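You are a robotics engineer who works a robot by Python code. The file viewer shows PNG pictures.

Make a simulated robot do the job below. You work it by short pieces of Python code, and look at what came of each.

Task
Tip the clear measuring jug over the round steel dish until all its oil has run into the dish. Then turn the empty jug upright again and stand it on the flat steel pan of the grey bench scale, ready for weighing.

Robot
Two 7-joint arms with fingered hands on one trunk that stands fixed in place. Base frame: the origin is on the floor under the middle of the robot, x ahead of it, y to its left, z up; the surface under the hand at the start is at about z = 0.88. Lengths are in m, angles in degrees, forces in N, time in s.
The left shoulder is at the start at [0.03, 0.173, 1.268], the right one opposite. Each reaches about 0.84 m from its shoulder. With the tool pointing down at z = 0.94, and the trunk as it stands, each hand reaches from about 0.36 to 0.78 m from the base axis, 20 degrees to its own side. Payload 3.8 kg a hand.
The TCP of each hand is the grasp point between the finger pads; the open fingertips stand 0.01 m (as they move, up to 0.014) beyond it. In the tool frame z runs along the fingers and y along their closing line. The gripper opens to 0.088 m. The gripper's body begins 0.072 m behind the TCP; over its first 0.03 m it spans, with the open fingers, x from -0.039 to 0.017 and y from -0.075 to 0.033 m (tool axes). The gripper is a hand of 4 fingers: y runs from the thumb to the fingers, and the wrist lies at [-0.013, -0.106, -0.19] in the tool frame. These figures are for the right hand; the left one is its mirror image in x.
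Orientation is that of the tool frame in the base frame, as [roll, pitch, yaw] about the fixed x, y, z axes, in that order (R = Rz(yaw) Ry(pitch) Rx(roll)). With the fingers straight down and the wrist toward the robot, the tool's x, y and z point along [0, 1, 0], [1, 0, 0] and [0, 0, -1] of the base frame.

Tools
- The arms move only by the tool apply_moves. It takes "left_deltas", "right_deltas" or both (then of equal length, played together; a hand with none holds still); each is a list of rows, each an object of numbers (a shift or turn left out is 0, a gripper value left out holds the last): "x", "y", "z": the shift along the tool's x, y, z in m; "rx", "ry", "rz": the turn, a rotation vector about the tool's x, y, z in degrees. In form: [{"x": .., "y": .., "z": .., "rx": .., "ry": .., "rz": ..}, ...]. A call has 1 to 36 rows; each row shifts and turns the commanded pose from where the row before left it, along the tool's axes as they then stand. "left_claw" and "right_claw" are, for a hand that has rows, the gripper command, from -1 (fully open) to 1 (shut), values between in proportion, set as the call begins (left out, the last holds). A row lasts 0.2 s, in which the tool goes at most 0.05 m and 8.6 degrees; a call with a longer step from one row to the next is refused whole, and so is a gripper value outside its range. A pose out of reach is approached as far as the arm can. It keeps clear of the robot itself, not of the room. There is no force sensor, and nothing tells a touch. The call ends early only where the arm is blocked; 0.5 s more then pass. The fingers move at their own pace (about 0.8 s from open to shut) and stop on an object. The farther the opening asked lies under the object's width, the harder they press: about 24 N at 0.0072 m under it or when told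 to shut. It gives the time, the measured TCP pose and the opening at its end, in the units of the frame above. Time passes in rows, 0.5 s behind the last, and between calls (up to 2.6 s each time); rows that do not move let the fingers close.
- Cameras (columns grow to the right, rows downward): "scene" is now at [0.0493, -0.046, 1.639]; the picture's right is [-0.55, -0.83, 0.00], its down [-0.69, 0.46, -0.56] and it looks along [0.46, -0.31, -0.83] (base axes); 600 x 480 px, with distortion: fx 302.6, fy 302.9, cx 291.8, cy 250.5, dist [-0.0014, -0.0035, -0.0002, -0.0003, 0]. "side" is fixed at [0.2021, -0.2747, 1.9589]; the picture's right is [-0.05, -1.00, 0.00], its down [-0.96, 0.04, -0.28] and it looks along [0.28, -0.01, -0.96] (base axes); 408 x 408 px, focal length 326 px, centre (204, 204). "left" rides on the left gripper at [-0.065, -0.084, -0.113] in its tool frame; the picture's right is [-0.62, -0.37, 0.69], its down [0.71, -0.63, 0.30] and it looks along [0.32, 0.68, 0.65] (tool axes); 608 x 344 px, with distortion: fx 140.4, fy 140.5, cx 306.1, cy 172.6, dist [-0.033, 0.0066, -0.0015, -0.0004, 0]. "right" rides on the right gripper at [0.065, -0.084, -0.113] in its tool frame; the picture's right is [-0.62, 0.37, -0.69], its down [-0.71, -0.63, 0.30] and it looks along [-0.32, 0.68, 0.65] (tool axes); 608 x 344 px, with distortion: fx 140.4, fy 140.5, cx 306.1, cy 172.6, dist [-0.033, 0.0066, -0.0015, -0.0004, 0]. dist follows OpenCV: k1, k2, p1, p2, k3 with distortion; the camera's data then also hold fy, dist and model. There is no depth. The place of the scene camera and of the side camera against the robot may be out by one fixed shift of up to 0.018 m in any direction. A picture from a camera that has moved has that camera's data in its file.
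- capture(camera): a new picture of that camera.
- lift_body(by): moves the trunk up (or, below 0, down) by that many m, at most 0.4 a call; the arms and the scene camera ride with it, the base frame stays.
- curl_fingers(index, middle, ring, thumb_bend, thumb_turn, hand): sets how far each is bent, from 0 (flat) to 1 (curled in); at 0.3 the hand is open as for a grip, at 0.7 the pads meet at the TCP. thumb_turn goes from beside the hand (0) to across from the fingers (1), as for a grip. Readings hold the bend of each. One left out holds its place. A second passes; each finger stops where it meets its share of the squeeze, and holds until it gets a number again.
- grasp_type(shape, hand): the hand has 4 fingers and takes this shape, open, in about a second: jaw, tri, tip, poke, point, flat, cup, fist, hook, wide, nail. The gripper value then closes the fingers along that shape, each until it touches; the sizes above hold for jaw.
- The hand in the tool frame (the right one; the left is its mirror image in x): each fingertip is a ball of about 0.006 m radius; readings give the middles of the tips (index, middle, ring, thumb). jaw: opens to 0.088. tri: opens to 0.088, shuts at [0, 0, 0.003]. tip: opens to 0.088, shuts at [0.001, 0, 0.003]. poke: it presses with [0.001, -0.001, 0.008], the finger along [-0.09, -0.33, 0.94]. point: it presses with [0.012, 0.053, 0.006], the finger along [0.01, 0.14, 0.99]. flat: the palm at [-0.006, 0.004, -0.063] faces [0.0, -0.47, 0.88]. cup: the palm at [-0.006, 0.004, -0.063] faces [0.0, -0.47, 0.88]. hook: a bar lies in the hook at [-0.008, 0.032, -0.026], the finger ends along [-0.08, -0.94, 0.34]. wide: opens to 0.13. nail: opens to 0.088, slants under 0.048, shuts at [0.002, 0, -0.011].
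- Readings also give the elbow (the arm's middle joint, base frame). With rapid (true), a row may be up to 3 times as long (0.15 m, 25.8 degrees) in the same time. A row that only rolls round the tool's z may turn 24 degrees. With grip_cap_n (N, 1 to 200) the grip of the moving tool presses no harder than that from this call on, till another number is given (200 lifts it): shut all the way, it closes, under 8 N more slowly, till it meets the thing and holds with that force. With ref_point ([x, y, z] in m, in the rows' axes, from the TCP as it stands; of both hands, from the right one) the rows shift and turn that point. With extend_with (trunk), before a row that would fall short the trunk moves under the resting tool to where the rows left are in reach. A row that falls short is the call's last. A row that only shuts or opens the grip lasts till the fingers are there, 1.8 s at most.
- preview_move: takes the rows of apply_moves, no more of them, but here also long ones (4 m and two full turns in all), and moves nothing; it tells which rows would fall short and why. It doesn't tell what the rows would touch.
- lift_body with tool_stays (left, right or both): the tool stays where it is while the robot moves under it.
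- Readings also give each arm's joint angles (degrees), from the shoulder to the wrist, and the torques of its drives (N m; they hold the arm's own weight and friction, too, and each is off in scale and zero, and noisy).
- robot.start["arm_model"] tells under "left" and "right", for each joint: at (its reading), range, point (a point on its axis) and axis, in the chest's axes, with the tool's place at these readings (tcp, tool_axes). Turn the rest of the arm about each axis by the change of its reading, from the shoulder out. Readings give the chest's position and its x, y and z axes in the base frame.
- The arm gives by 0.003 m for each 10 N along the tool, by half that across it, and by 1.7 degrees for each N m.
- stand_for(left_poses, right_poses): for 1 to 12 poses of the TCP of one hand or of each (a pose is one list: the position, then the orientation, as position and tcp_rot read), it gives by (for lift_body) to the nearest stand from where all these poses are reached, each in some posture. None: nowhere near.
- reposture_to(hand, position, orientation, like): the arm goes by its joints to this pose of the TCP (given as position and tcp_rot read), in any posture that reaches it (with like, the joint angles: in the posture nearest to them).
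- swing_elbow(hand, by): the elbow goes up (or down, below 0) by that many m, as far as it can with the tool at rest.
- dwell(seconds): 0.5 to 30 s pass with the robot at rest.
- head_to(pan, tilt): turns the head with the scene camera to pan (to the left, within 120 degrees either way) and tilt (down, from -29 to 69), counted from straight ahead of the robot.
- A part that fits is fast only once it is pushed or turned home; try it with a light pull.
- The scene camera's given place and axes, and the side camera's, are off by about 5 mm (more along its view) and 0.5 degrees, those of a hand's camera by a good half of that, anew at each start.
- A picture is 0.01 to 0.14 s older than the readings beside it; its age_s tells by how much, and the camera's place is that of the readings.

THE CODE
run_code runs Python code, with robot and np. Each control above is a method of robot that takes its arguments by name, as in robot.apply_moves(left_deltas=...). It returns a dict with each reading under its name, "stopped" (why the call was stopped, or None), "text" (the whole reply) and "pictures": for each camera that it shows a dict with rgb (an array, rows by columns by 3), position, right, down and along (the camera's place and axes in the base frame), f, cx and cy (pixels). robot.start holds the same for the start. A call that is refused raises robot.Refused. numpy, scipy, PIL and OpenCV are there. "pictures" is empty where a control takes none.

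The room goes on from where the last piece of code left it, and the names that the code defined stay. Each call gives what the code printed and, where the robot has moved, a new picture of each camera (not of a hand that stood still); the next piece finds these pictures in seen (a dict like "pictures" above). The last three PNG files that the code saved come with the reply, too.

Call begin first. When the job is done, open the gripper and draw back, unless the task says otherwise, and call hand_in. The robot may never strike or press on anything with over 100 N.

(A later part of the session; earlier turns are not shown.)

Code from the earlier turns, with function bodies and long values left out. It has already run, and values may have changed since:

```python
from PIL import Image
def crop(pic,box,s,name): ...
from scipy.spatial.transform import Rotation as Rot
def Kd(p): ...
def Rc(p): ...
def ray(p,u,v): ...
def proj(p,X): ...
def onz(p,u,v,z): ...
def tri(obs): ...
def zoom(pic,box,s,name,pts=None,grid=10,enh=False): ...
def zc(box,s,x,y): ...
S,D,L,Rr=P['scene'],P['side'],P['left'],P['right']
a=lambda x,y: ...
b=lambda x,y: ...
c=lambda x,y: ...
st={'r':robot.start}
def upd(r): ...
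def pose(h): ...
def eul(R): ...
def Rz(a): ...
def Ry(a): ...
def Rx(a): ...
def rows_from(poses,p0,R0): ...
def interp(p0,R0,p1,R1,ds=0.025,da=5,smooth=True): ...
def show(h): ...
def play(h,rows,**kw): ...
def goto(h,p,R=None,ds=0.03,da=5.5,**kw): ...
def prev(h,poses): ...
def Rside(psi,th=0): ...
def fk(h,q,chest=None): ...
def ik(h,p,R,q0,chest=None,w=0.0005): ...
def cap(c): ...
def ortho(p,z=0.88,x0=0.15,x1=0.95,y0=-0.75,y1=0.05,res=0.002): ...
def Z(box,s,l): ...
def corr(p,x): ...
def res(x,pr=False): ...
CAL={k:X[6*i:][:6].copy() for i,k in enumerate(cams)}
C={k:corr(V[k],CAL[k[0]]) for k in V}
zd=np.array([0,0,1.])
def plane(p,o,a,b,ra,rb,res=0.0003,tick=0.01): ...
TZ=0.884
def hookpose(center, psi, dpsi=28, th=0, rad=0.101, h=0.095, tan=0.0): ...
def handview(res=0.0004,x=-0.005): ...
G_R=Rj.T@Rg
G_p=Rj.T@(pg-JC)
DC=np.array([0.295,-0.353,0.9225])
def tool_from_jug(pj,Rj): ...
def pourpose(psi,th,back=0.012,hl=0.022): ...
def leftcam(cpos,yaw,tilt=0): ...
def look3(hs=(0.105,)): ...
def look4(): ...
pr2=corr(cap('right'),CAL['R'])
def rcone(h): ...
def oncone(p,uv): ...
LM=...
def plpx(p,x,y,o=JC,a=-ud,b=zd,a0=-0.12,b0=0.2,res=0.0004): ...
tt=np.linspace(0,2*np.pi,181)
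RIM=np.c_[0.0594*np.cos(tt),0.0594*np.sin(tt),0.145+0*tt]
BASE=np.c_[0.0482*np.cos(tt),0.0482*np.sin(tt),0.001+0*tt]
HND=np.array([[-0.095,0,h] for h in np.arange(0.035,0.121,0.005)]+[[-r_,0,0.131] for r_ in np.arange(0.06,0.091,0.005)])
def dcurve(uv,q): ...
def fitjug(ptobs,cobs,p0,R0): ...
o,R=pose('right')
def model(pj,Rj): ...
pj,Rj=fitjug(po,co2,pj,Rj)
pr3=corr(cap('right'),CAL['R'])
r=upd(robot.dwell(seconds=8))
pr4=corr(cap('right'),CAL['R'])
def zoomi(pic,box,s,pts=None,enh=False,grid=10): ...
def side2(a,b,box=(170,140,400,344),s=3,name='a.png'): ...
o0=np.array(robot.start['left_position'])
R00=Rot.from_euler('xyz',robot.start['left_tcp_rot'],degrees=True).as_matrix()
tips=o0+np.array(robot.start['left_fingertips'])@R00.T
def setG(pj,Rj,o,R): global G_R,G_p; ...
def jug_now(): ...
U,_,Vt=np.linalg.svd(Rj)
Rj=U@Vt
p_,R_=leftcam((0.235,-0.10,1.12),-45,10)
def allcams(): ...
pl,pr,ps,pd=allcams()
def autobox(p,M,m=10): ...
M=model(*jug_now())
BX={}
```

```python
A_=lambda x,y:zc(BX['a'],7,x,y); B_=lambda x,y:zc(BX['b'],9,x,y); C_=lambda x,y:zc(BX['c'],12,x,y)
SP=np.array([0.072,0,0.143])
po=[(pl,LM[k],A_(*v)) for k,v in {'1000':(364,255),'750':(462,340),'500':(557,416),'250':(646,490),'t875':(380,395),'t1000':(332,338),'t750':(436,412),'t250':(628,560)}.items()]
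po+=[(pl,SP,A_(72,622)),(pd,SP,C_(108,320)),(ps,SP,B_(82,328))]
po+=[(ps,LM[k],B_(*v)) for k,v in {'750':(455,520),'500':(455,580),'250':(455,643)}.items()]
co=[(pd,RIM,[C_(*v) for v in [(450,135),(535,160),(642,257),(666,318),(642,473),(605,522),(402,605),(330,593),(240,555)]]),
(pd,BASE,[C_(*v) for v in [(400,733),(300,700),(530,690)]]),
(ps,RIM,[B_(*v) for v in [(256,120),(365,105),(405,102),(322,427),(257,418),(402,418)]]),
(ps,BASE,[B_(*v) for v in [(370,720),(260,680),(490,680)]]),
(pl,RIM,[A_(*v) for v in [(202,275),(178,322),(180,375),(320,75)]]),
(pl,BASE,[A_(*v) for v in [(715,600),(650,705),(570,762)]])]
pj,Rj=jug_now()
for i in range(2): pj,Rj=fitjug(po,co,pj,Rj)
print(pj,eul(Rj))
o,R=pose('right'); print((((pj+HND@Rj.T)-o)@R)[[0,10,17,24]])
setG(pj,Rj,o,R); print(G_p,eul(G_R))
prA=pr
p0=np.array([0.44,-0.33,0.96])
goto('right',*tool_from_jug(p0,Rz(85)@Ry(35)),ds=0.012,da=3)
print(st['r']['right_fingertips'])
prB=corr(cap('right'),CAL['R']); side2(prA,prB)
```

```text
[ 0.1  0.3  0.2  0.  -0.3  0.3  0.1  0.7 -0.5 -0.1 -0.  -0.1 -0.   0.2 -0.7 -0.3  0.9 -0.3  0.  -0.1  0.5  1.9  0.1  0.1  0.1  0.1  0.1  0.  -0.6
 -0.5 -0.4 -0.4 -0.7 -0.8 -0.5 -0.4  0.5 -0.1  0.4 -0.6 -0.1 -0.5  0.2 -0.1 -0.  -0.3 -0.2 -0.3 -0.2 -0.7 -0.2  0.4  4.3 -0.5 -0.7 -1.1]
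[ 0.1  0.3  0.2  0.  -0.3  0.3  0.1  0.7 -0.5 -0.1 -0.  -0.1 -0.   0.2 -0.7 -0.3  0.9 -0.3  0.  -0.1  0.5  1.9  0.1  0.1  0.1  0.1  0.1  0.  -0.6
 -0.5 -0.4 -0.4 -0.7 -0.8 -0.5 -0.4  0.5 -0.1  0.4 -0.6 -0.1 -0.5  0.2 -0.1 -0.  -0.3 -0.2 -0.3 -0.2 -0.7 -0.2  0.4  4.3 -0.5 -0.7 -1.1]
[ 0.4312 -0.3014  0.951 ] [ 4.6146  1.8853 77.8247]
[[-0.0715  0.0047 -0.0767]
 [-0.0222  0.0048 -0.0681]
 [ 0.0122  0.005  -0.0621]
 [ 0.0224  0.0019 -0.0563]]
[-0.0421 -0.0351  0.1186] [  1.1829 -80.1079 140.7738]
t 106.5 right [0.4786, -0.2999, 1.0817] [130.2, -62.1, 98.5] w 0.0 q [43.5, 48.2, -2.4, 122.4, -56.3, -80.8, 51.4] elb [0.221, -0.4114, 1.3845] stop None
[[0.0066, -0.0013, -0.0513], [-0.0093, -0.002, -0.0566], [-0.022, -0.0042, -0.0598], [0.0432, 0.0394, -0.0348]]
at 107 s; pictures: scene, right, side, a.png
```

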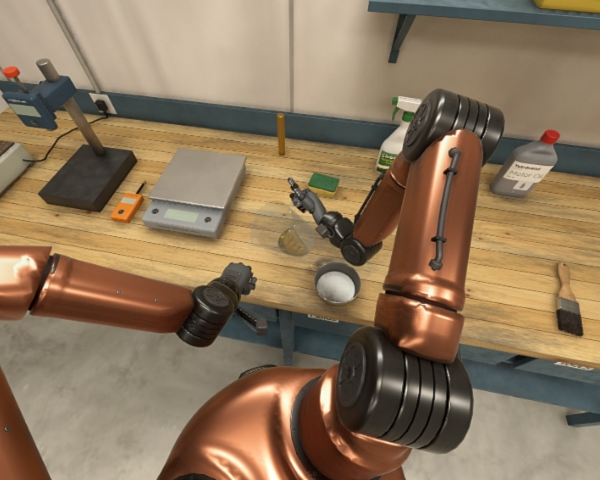

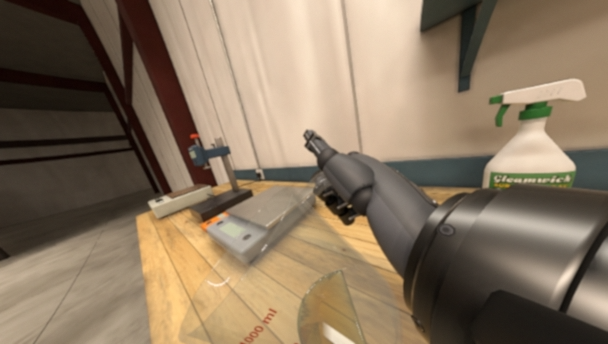

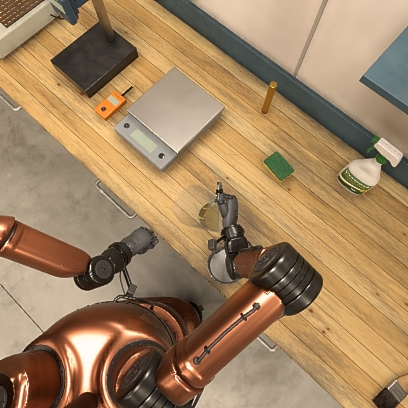

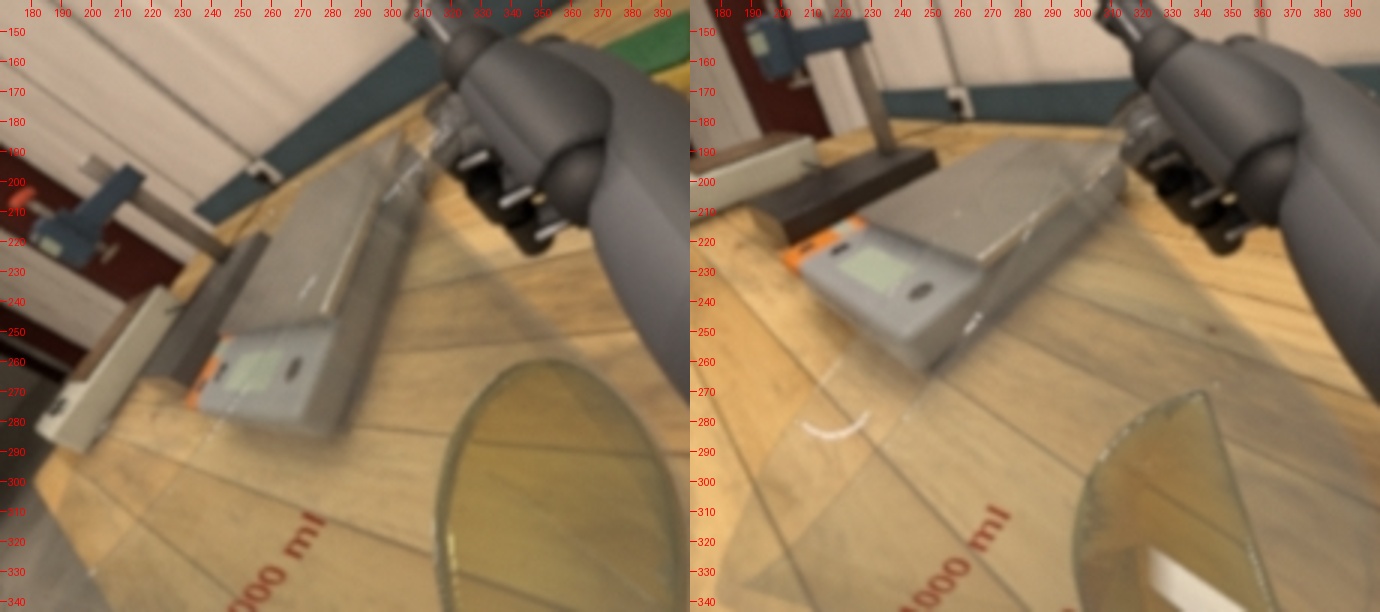

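```python
g=np.mgrid[-0.06:0.06:0.001,-0.06:0.06:0.001,0.002:0.145:0.001].reshape(3,-1).T
g=g[np.hypot(g[:,0],g[:,1])<rcone(g[:,2])-0.002]
LIP=np.array([0.071,0,0.143])
for th in (55,60,65,70,75,80,85):
    z=g@Ry(th)[2]; print(th,[(z<np.array(l)@Ry(th)[2]).sum()/1000 for l in ([0.069,0,0.143],[0.057,0,0.13])])
WALL=np.vstack([np.c_[rcone(h)*np.cos(tt),rcone(h)*np.sin(tt),h+0*tt] for h in np.arange(0,0.146,0.005)]+[LIP[None]])
DR=DC+np.c_[0.062*np.cos(tt),0.062*np.sin(tt),0*tt]
from scipy.spatial.distance import cdist
def jugpour(psi,th,back=0.012,hl=None):
    if hl is None: hl=np.interp(th,[0,35,50,60,70,120],[0.19,0.115,0.068,0.042,0.024,0.02])
    Rj=Rz(psi)@Ry(th); u=Rz(psi)[:,0]
    return DC-u*back+zd*hl-Rj@LIP,Rj
for psi in (125,140):
    q=st['r']['right_joint angles']
    for th in (35,50,60,70,80,95,110,120):
        pj,Rj=jugpour(psi,th); W=pj+WALL@Rj.T
        q,e=ik('right',*tool_from_jug(pj,Rj),q)
        print(psi,th,q.round(0),round(e,3),'dish gap %.3f low %.3f'%(cdist(W,DR).min(),W[:,2].min()-TZ))
prev('right',[tool_from_jug(*jugpour(135,th)) for th in (45,55,65,75,85,95,105,115,120)]);
```

```text
55 [np.float64(353.789), np.float64(384.313)]
60 [np.float64(245.817), np.float64(291.297)]
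65 [np.float64(153.291), np.float64(207.844)]
70 [np.float64(78.944), np.float64(135.632)]
75 [np.float64(25.568), np.float64(74.731)]
80 [np.float64(0.61), np.float64(27.514)]
85 [np.float64(0.0), np.float64(0.434)]
125 35 [  49.   59.  -24.   73. -102. -107.   91.] 0.0 dish gap 0.046 low 0.049
125 50 [  47.   57.  -25.   80. -104. -102.   72.] 0.0 dish gap 0.038 low 0.032
125 60 [  46.   54.  -25.   86. -104.  -98.   59.] 0.0 dish gap 0.028 low 0.028
125 70 [  45.   51.  -26.   94. -105.  -94.   45.] 0.0 dish gap 0.021 low 0.035
125 80 [  43.   45.  -27.  103. -105.  -90.   32.] 0.0 dish gap 0.030 low 0.059
125 95 [  42.   39.  -27.  116. -103.  -84.   11.] 0.0 dish gap 0.041 low 0.060
125 110 [ 42.  36. -27. 128. -99. -80. -13.] 0.0 dish gap 0.050 low 0.059
125 120 [ 43.  36. -27. 135. -96. -79. -30.] 0.0 dish gap 0.047 low 0.058
140 35 [  43.   65.  -26.   60. -105. -114.   96.] 0.0 dish gap 0.046 low 0.049
140 50 [  42.   62.  -27.   68. -109. -109.   76.] 0.0 dish gap 0.038 low 0.032
140 60 [  41.   59.  -28.   76. -111. -105.   62.] 0.0 dish gap 0.028 low 0.028
140 70 [  40.   55.  -28.   84. -112. -100.   48.] 0.0 dish gap 0.021 low 0.035
140 80 [  38.   50.  -29.   94. -113.  -96.   35.] 0.0 dish gap 0.030 low 0.059
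140 95 [  38.   43.  -29.  108. -113.  -89.   14.] 0.0 dish gap 0.041 low 0.060
140 110 [  39.   38.  -29.  120. -112.  -84.   -8.] 0.0 dish gap 0.050 low 0.059
140 120 [  41.   37.  -29.  126. -110.  -81.  -24.] 0.0 dish gap 0.047 low 0.058
every row is in reach
right fingertips at the last pose, as now bent (base frame): [[0.266, -0.322, 1.091], [0.274, -0.332, 1.099], [0.282, -0.343, 1.107], [0.263, -0.265, 1.086]]
at 107 s; pictures: scene, side
```

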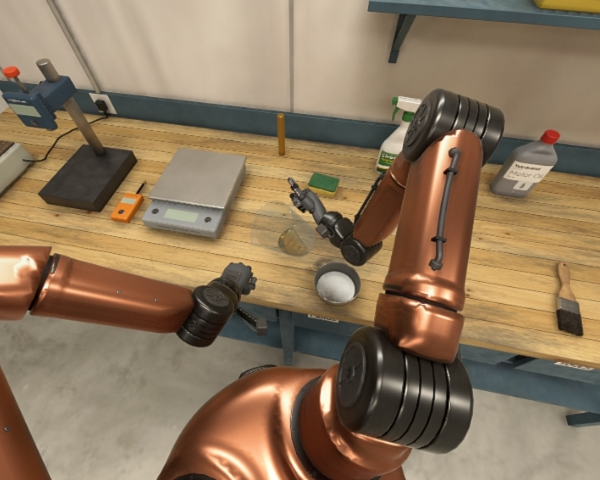

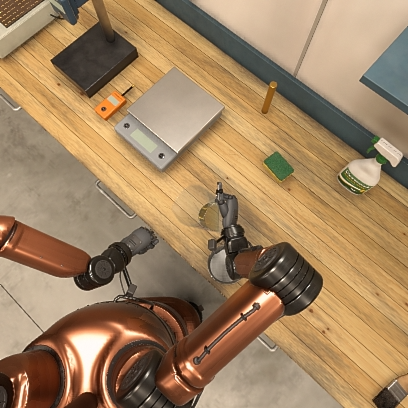

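```python
print('spray',onz(ps,392,168,TZ),'oilcan',onz(ps,508,190,TZ),'sponge',onz(ps,322,188,TZ),'rod',onz(ps,281,154,TZ))
def lip_now():
    pj,Rj=jug_now(); e=Rot.from_matrix(Rj).as_euler('ZYX',degrees=True)
    # heading from the jug's y axis, tilt in the heading plane
    psi=np.degrees(np.arctan2(-Rj[0,1],Rj[1,1])); B=Rz(psi).T@Rj
    return pj+Rj@LIP,psi,np.degrees(np.arctan2(B[0,2],B[2,2]))
def lippose(l,psi,th):
    Rj=Rz(psi)@Ry(th); return tool_from_jug(np.array(l)-Rj@LIP,Rj)
def lipmove(l1,psi1,th1,n,bump=0):
    l0,psi0,th0=lip_now(); ps_=[]
    for i in range(1,n+1):
        s=i/n; s=s*s*(3-2*s)
        ps_.append(lippose(l0+(np.array(l1)-l0)*s+zd*bump*np.sin(np.pi*s),psi0+(psi1-psi0)*s,th0+(th1-th0)*s))
    return play('right',rows_from(ps_,*pose('right')))
print(lip_now())
PH=125; uP=Rz(PH)[:,0]
lipmove(DC-uP*0.012+zd*0.11,PH,45,26,bump=0.02)
lipmove(DC-uP*0.012+zd*0.055,PH,55,14)
p_,R_=leftcam((0.30,-0.10,1.07),-95,15); print(p_)
goto('left',p_,R_)
print(lip_now(),st['r']['right_fingertips'])
pl,pr,ps,pd=allcams()
def overlay(cs,extra=None):
    M=np.vstack([model(*jug_now()),DR[::5]]+([extra] if extra is not None else []))
    for nm,p in zip('abc',cs):
        BX[nm]=autobox(p,M); s_=int(900/max(BX[nm][2]-BX[nm][0],BX[nm][3]-BX[nm][1])); print(nm,BX[nm],s_); zoom(p,BX[nm],s_,nm+'.png',pts=M,enh=True)
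overlay([pl,ps,pd])
```

```text
spray [ 0.5633 -0.8249  0.884 ] oilcan [ 0.2607 -1.0823  0.884 ] sponge [ 0.6226 -0.5509  0.884 ] rod [ 0.8521 -0.5281  0.884 ]
(array([ 0.4533, -0.1905,  1.0369]), np.float64(84.84123087807671), np.float64(34.913190056170585))
t 112.2 right [0.385, -0.4212, 1.0956] [135.0, -52.4, 134.5] w 0.0 q [52.8, 51.2, -14.8, 80.6, -109.6, -98.0, 81.5] elb [0.1904, -0.446, 1.3587] stop None
t 115.2 right [0.3789, -0.414, 1.0565] [136.3, -42.5, 134.1] w 0.0 q [53.3, 53.6, -14.7, 82.3, -110.3, -94.7, 67.8] elb [0.1909, -0.4458, 1.3455] stop None
[ 0.3662 -0.2135  0.9877]
t 118.2 left [0.3673, -0.2143, 0.986] [166.4, -6.4, -4.3] w 0.0231 q [-1.7, 74.2, 31.5, 104.7, -2.3, -2.7, -85.8] elb [0.3479, 0.1668, 1.3326] stop None
(array([ 0.3014, -0.3649,  0.9781]), np.float64(125.4041175117683), np.float64(54.844069851883276)) [[0.0061, -0.0019, -0.0523], [-0.0089, -0.002, -0.057], [-0.0224, -0.0044, -0.0605], [0.0432, 0.0394, -0.0348]]
a (230, 81, 376, 175) 6
b (303, 186, 385, 312) 7
c (196, 204, 294, 294) 9
at 118 s; pictures: scene, right, left, side, a.png, b.png, c.png
```

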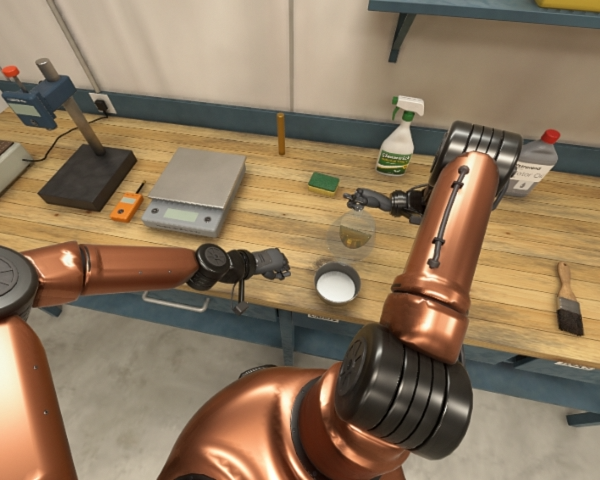

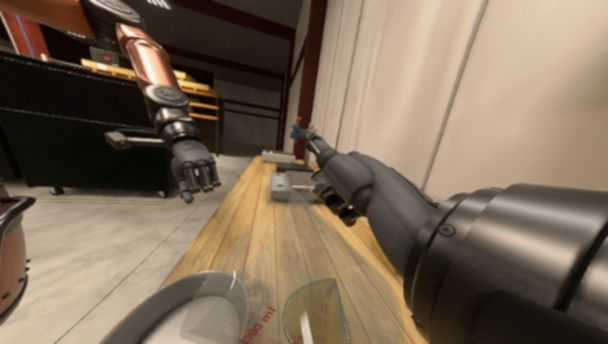

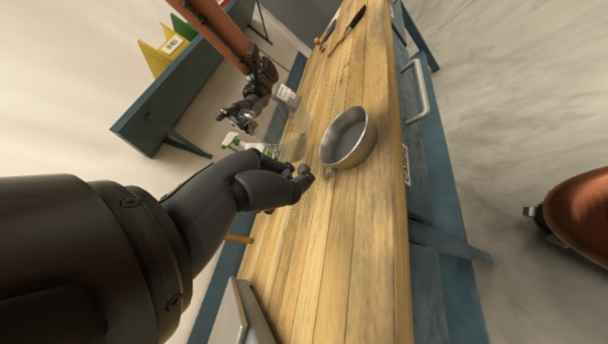

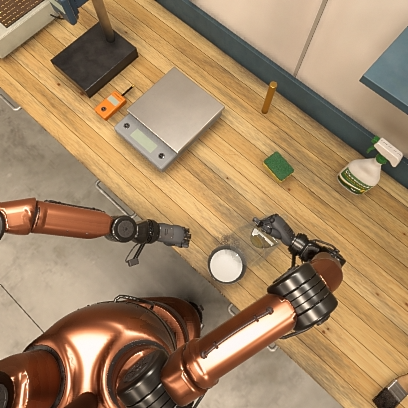

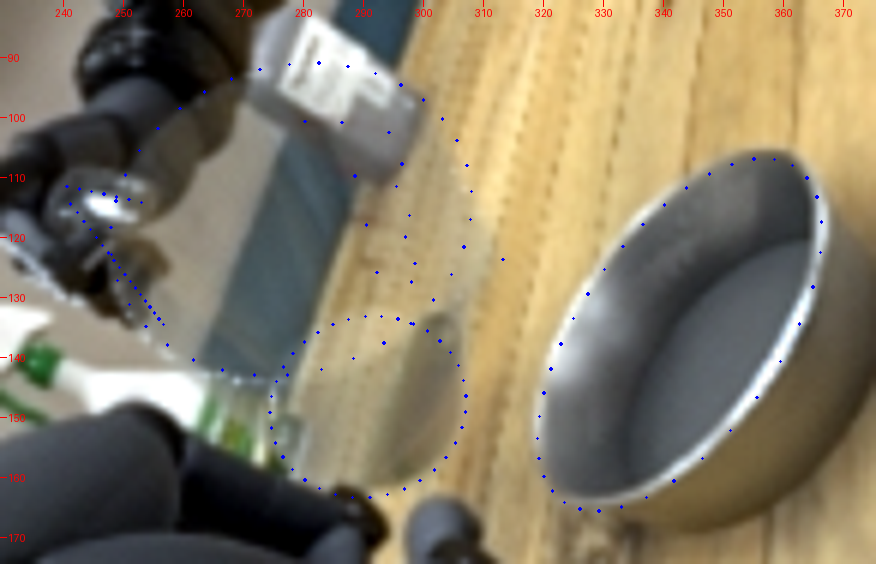

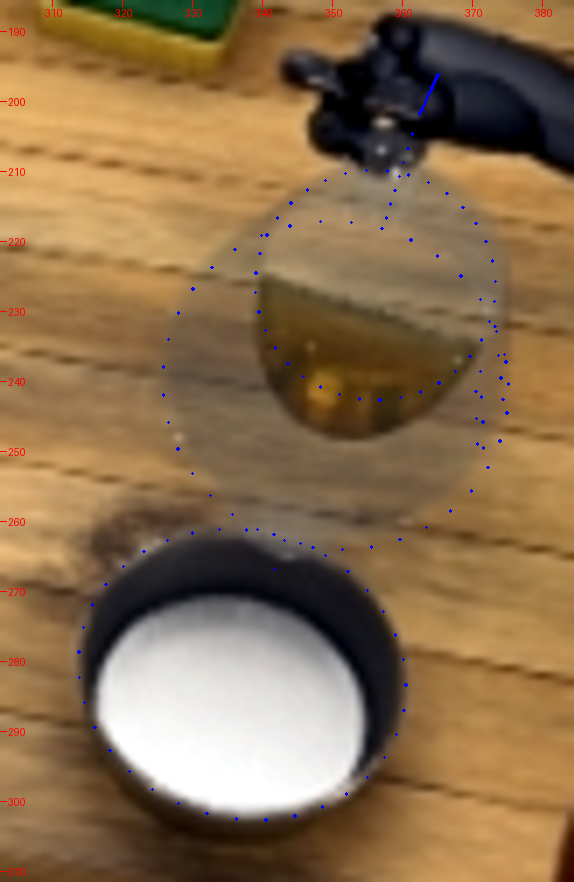

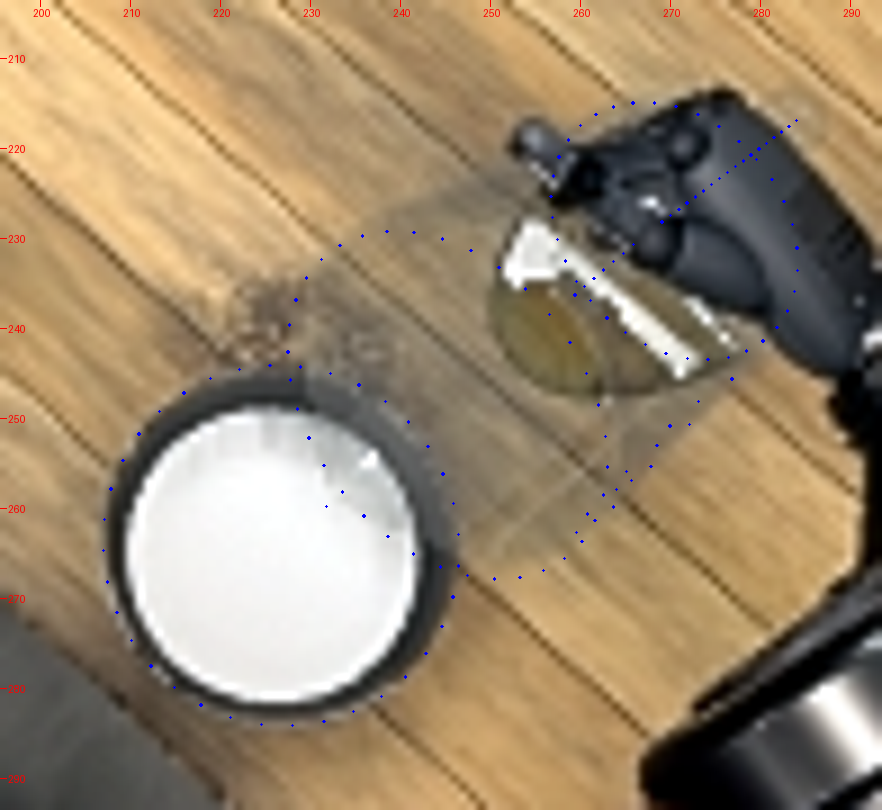

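```python
lipmove(DC-uP*0.008+zd*0.030,PH,66,14)
print(lip_now(),st['r']['right_fingertips'])
pl,pr,ps,pd=allcams(); overlay([pl,ps])
side2(prB,pr,box=(150,180,380,344),name='c.png')
```

```text
t 121.2 right [0.3666, -0.3949, 1.0468] [138.4, -31.6, 132.3] w 0.0 q [52.7, 49.5, -14.9, 92.4, -110.4, -89.1, 51.7] elb [0.1859, -0.4409, 1.3617] stop None
(array([ 0.2987, -0.3587,  0.9535]), np.float64(124.90827803288462), np.float64(65.87011937581525)) [[0.0064, -0.0022, -0.0532], [-0.0089, -0.002, -0.057], [-0.0224, -0.0044, -0.0605], [0.0435, 0.0385, -0.036]]
a (235, 80, 376, 175) 6
b (303, 190, 383, 312) 7
at 122 s; pictures: scene, right, side, a.png, b.png, c.png
```

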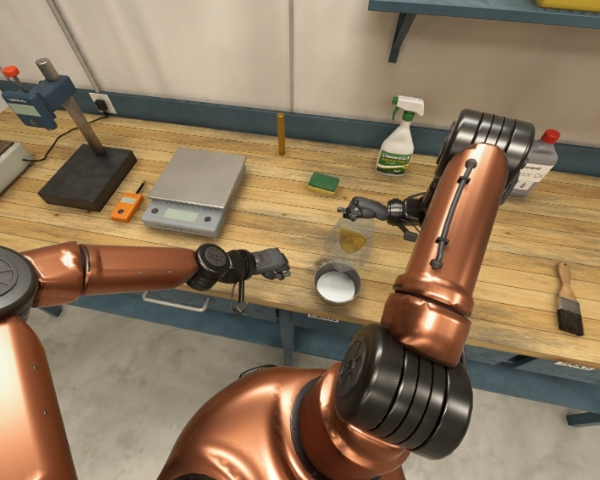

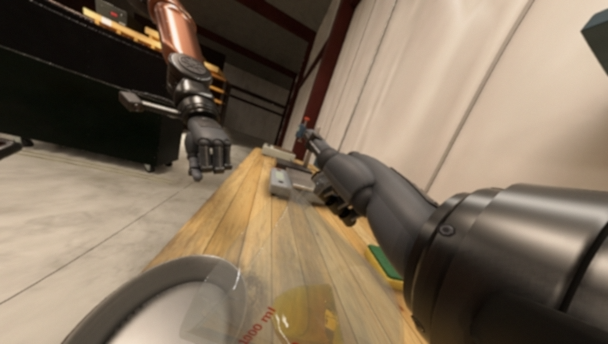

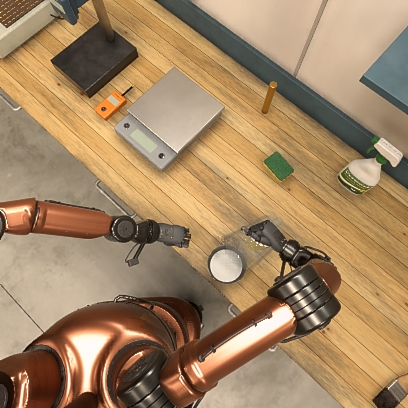

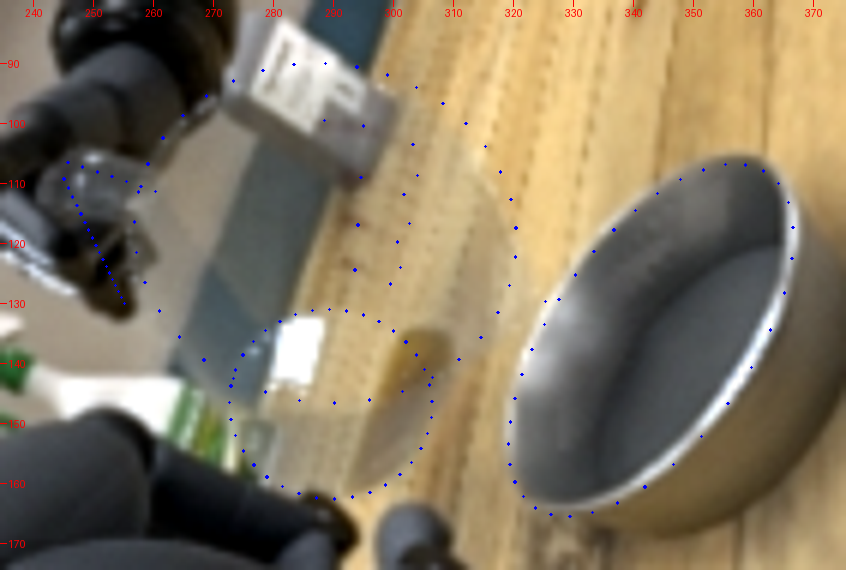

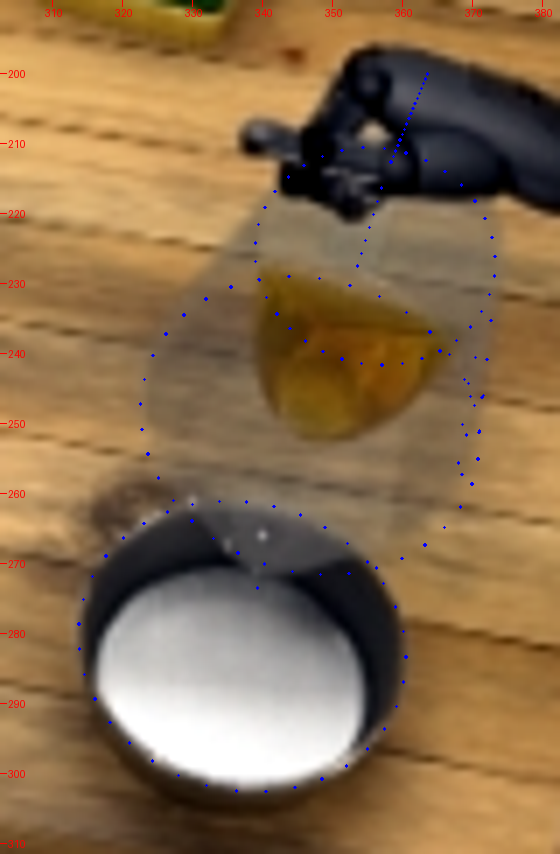

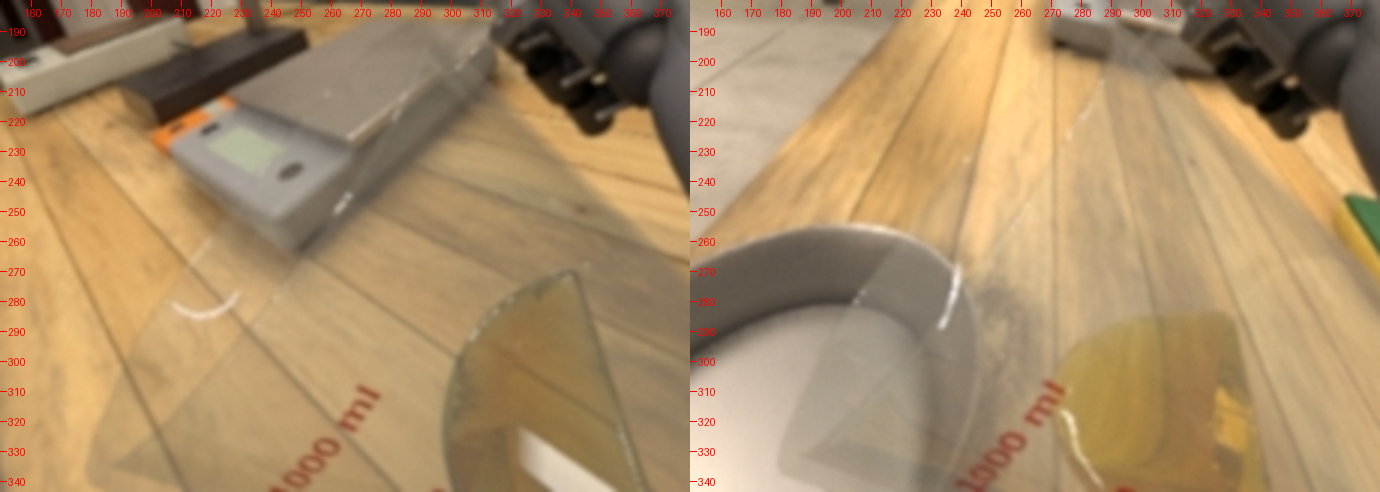

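```python
lipmove(DC-uP*0.008+zd*0.022,PH,86,24)
print(lip_now(),st['r']['right_fingertips'])
pl,pr,ps,pd=allcams()
zoom(pl,(235,80,386,175),6,'a.png'); zoom(ps,(293,190,393,312),7,'b.png')
```

```text
t 126.7 right [0.3492, -0.3647, 1.0546] [141.0, -11.6, 131.3] w 0.0 q [51.9, 40.0, -14.7, 109.8, -108.6, -80.3, 24.9] elb [0.1683, -0.4296, 1.4135] stop None
(array([ 0.3021, -0.3583,  0.9434]), np.float64(124.9142528135804), np.float64(86.01350250501876)) [[0.0064, -0.0022, -0.0532], [-0.0089, -0.002, -0.057], [-0.0236, -0.0038, -0.0616], [0.0435, 0.0385, -0.036]]
at 127 s; pictures: scene, right, side, a.png, b.png
```

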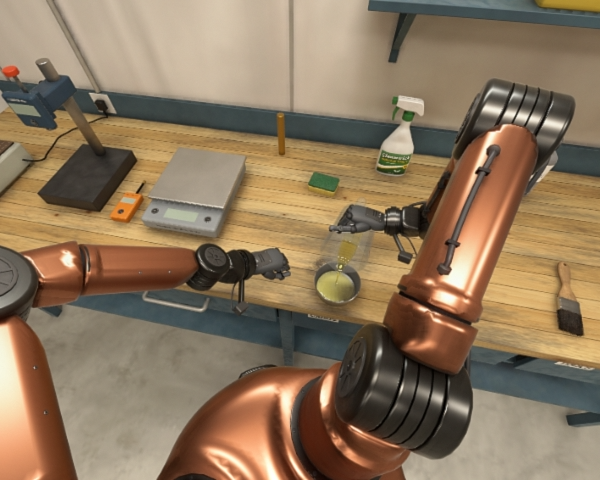

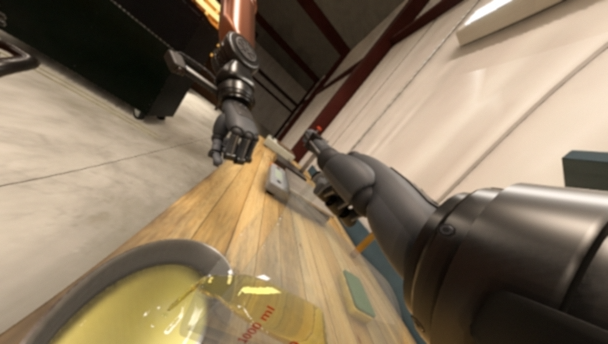

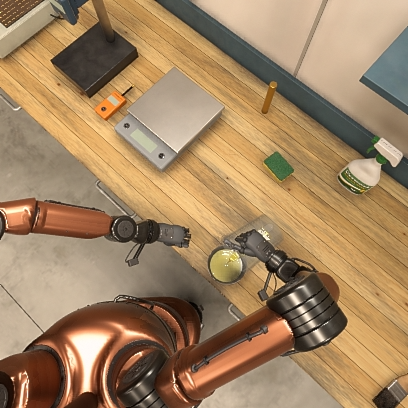

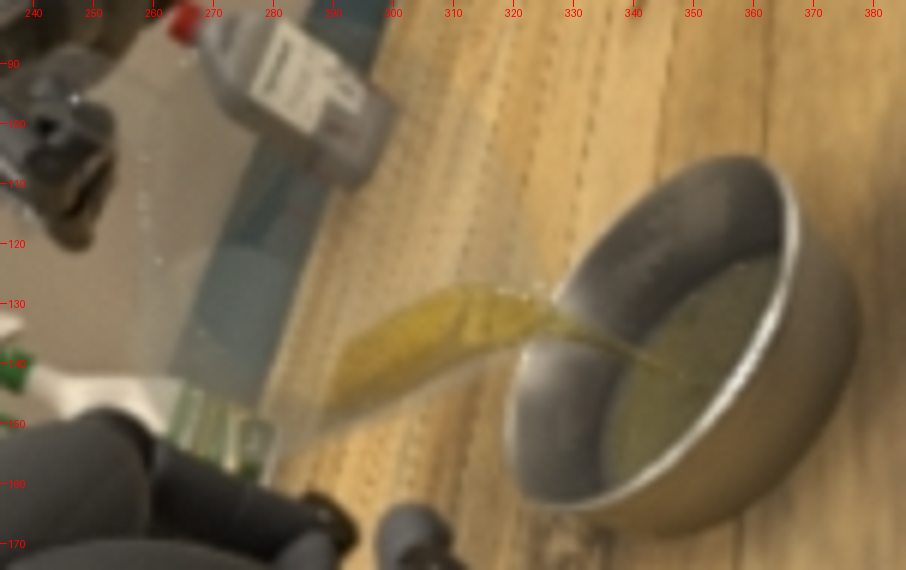

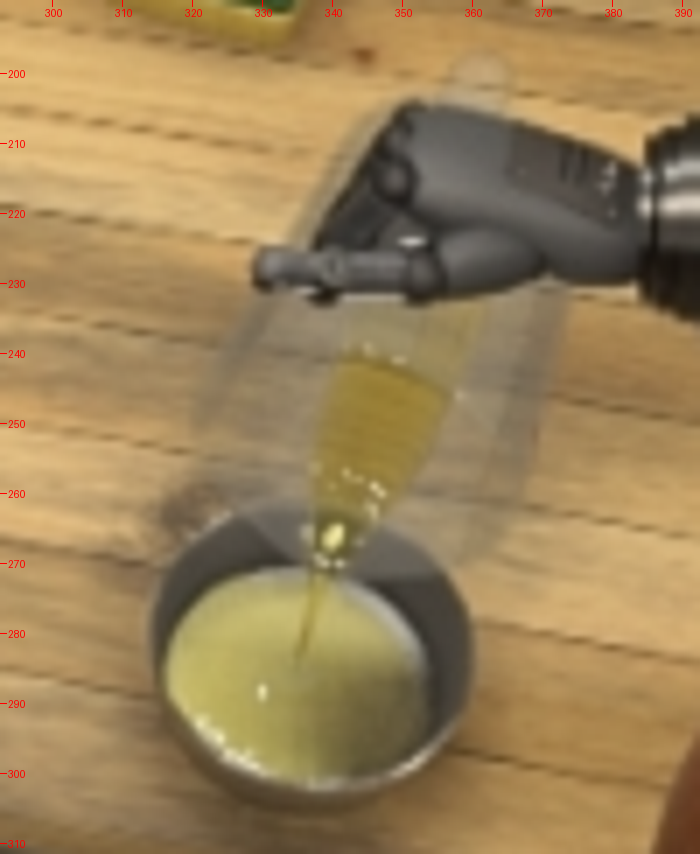

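```python
lipmove(DC-uP*0.009+zd*0.021,PH,110,24)
print(lip_now(),st['r']['right_fingertips'])
prC=corr(cap('right'),CAL['R'])
upd(robot.dwell(seconds=6))
pl,pr,ps,pd=allcams()
zoom(pl,(235,80,386,175),6,'a.png'); zoom(ps,(293,190,393,312),7,'b.png'); side2(prC,pr,box=(150,180,380,344),name='c.png')
```

```text
t 134.8 right [0.3201, -0.3277, 1.0585] [144.2, 12.3, 131.4] w 0.0 q [53.7, 32.5, -13.9, 129.0, -102.6, -72.5, -11.5] elb [0.1401, -0.4187, 1.4483] stop None
(array([ 0.2997, -0.3614,  0.9442]), np.float64(124.91820179630683), np.float64(110.1174217532207)) [[0.0064, -0.0022, -0.0532], [-0.0089, -0.002, -0.057], [-0.0236, -0.0038, -0.0616], [0.0435, 0.0385, -0.036]]
at 141 s; pictures: scene, right, side, a.png, b.png, c.png
```

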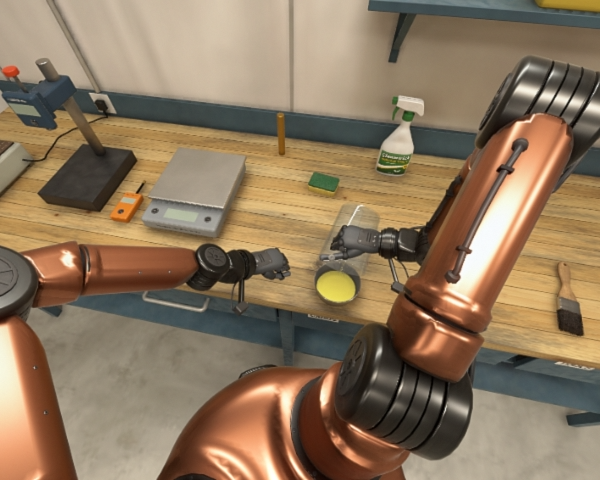

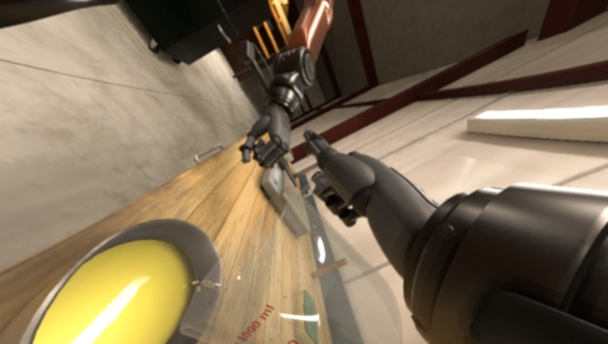

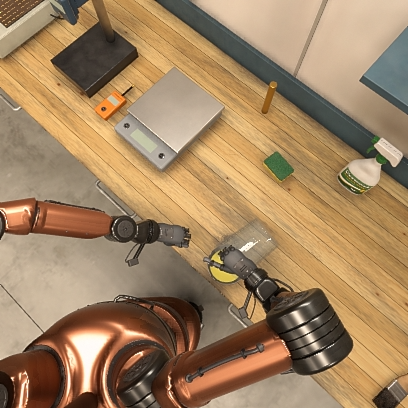

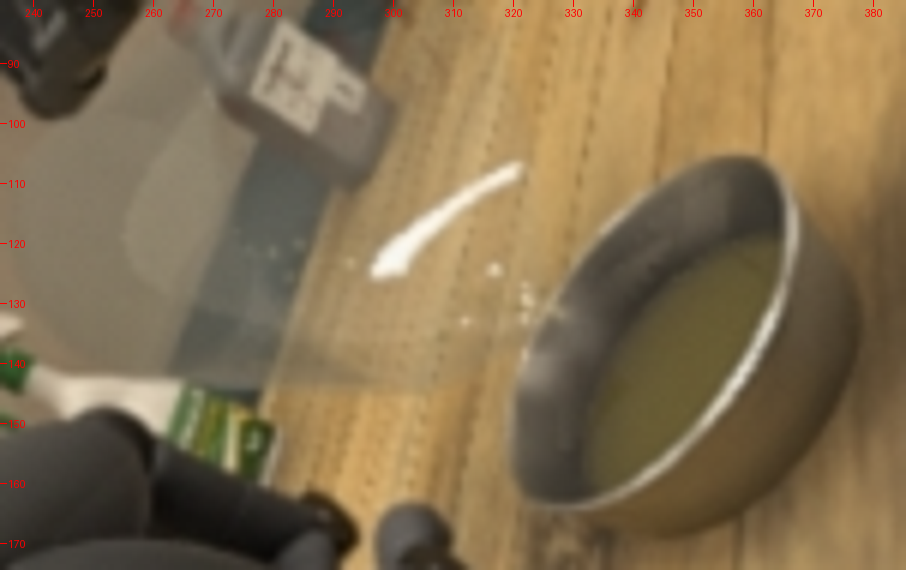

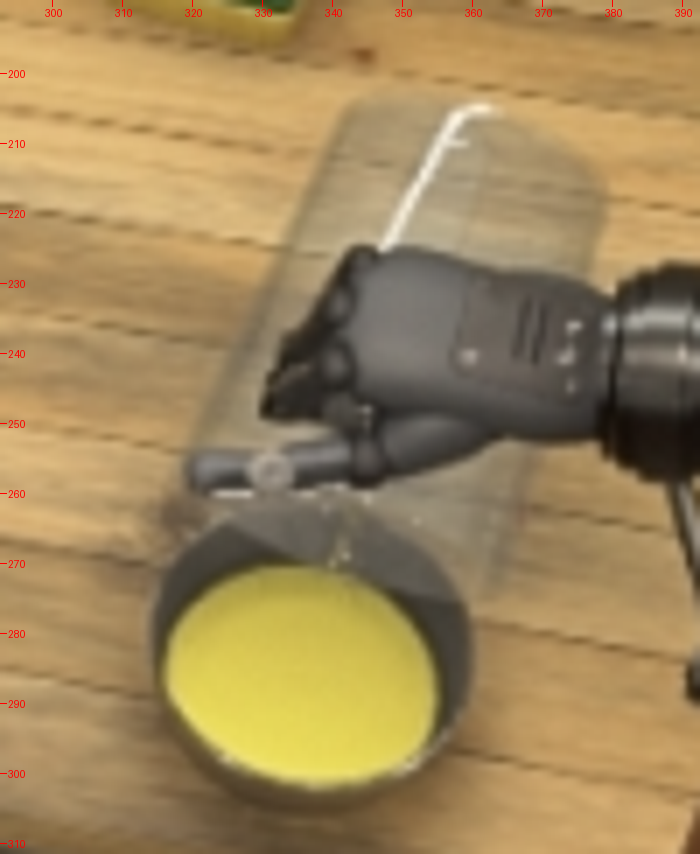

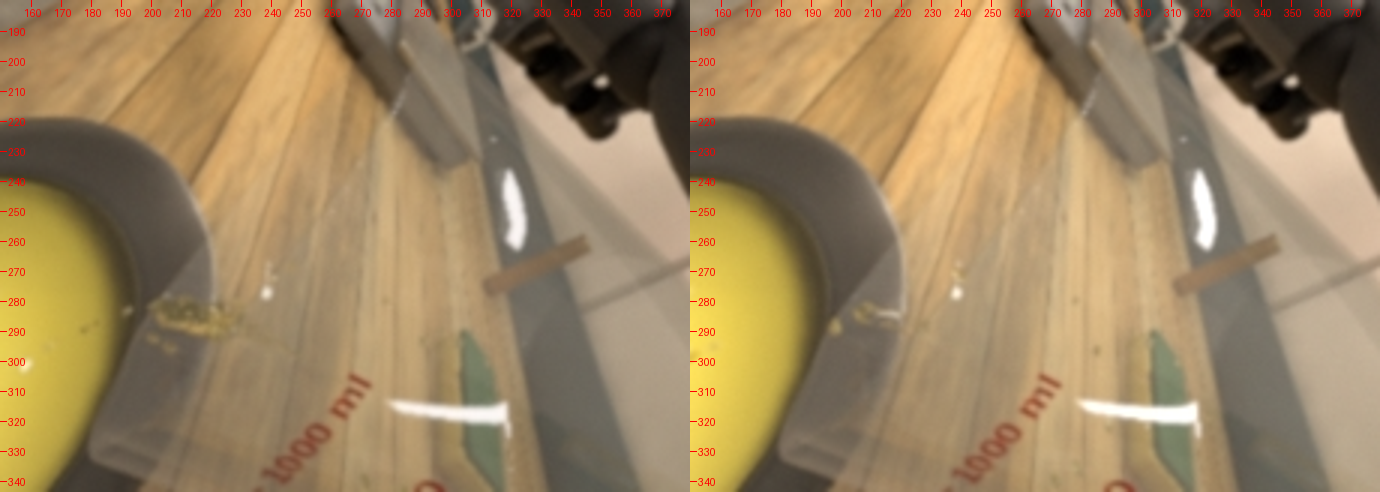

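```python
pj,Rj=jugpour(PH,124,back=0.006,hl=0.024); print('gap',cdist(pj+WALL@Rj.T,DR).min())
lipmove(DC-uP*0.006+zd*0.024,PH,124,16)
prC=corr(cap('right'),CAL['R'])
upd(robot.dwell(seconds=20))
print(lip_now(),st['r']['right_fingertips'])
pl,pr,ps,pd=allcams()
zoom(pl,(235,80,386,175),6,'a.png'); side2(prC,pr,box=(150,180,380,344),name='c.png')
```

```text
gap 0.0493397660857217
t 147.6 right [0.3012, -0.3024, 1.0528] [145.1, 26.4, 131.7] w 0.0 q [56.5, 33.1, -13.2, 138.9, -96.8, -71.7, -37.6] elb [0.1346, -0.4237, 1.443] stop None
(array([ 0.2977, -0.3576,  0.9452]), np.float64(124.9051808536195), np.float64(124.22097236667337)) [[0.0064, -0.0022, -0.0532], [-0.0089, -0.002, -0.057], [-0.0236, -0.0038, -0.0616], [0.0435, 0.0385, -0.036]]
at 168 s; pictures: scene, right, side, a.png, c.png
```

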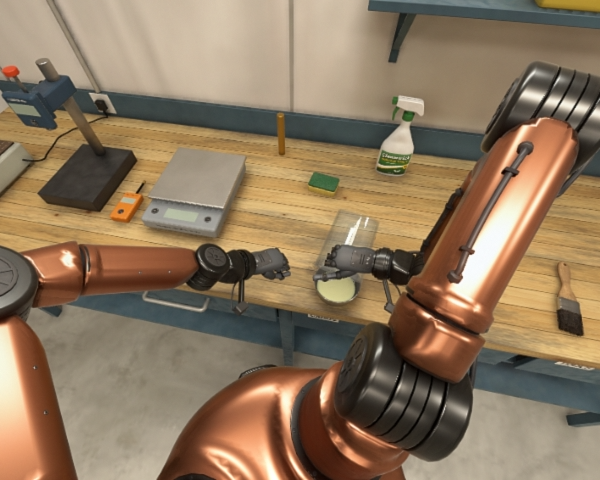

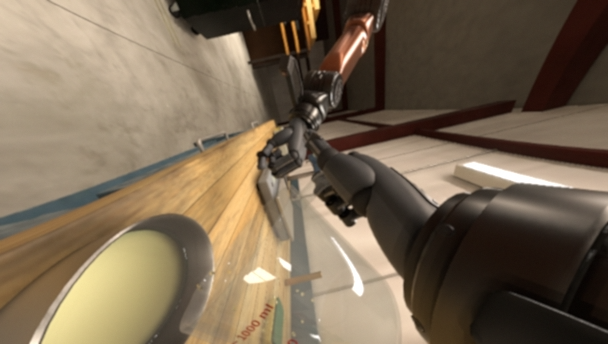

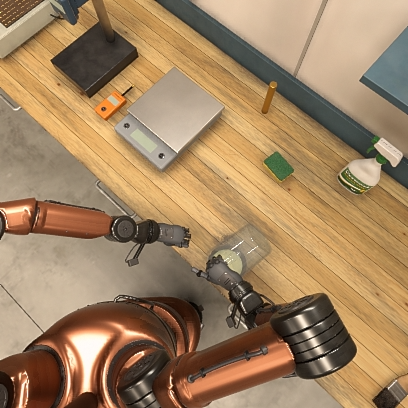

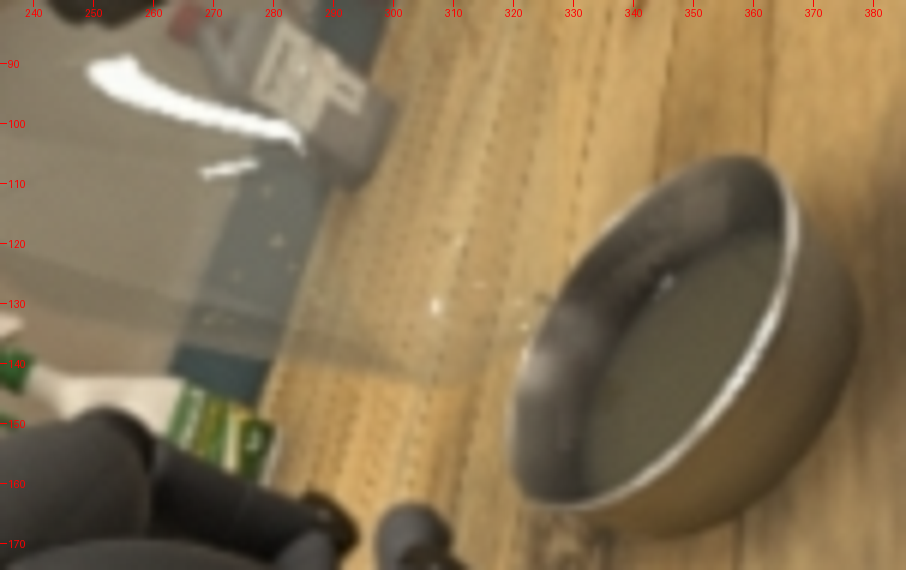

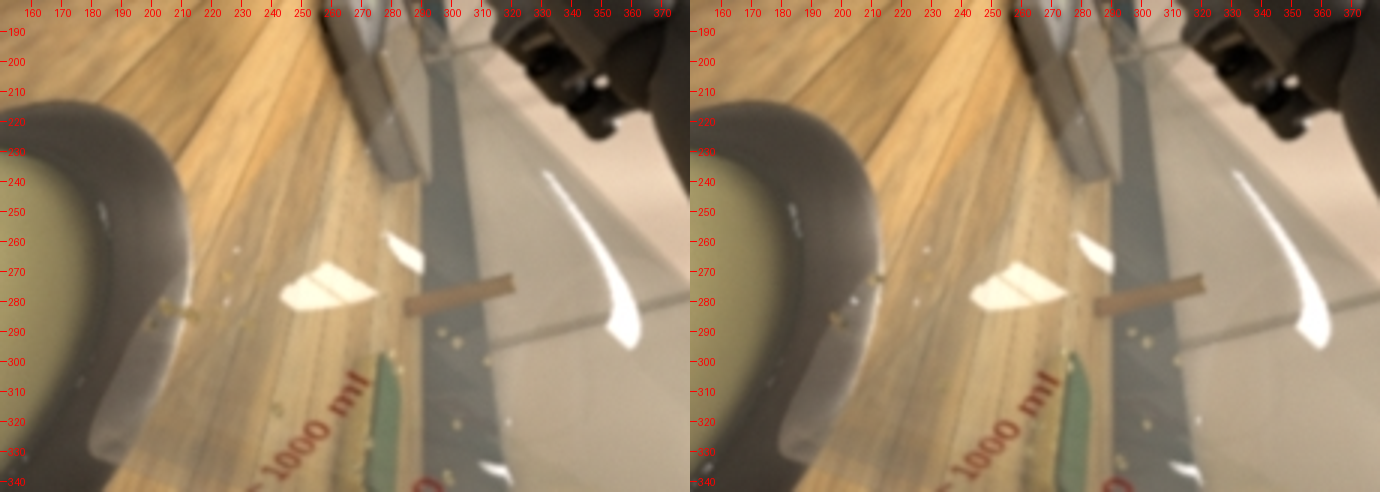

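```python
upd(robot.dwell(seconds=15))
prC=corr(cap('right'),CAL['R'])
lipmove(DC-uP*0.004+zd*0.028,PH,75,20)
lipmove(DC-uP*0.004+zd*0.11,PH,45,14)
upd(robot.dwell(seconds=2))
goto('left',*leftcam((0.28,0.05,1.22),-45,10))
pl,pr,ps,pd=allcams()
side2(prC,pr,box=(150,180,380,344),name='c.png'); zoom(ps,(293,170,403,322),6,'b.png')
print(lip_now(),st['r']['right_fingertips'])
```

```text
t 187.1 right [0.3577, -0.3792, 1.0545] [139.5, -22.6, 132.1] w 0.0 q [52.0, 44.4, -15.0, 101.1, -110.3, -85.1, 39.8] elb [0.178, -0.4347, 1.3915] stop None
t 190.1 right [0.3808, -0.4168, 1.0946] [134.9, -52.0, 134.6] w 0.0 q [52.2, 50.4, -15.5, 82.8, -109.6, -97.8, 79.8] elb [0.1888, -0.4415, 1.3601] stop None
t 195.3 left [0.4021, 0.0305, 1.1273] [170.6, -4.0, 45.1] w 0.0231 q [19.2, 26.3, 33.9, 139.6, 20.1, -18.5, -66.7] elb [0.1969, 0.3042, 1.5165] stop None
(array([ 0.2963, -0.3576,  1.0317]), np.float64(124.88103283156913), np.float64(45.31514522011768)) [[0.0064, -0.0022, -0.0532], [-0.0089, -0.002, -0.057], [-0.023, -0.0042, -0.0614], [0.0435, 0.0385, -0.036]]
at 195 s; pictures: scene, right, left, side, c.png, b.png
```

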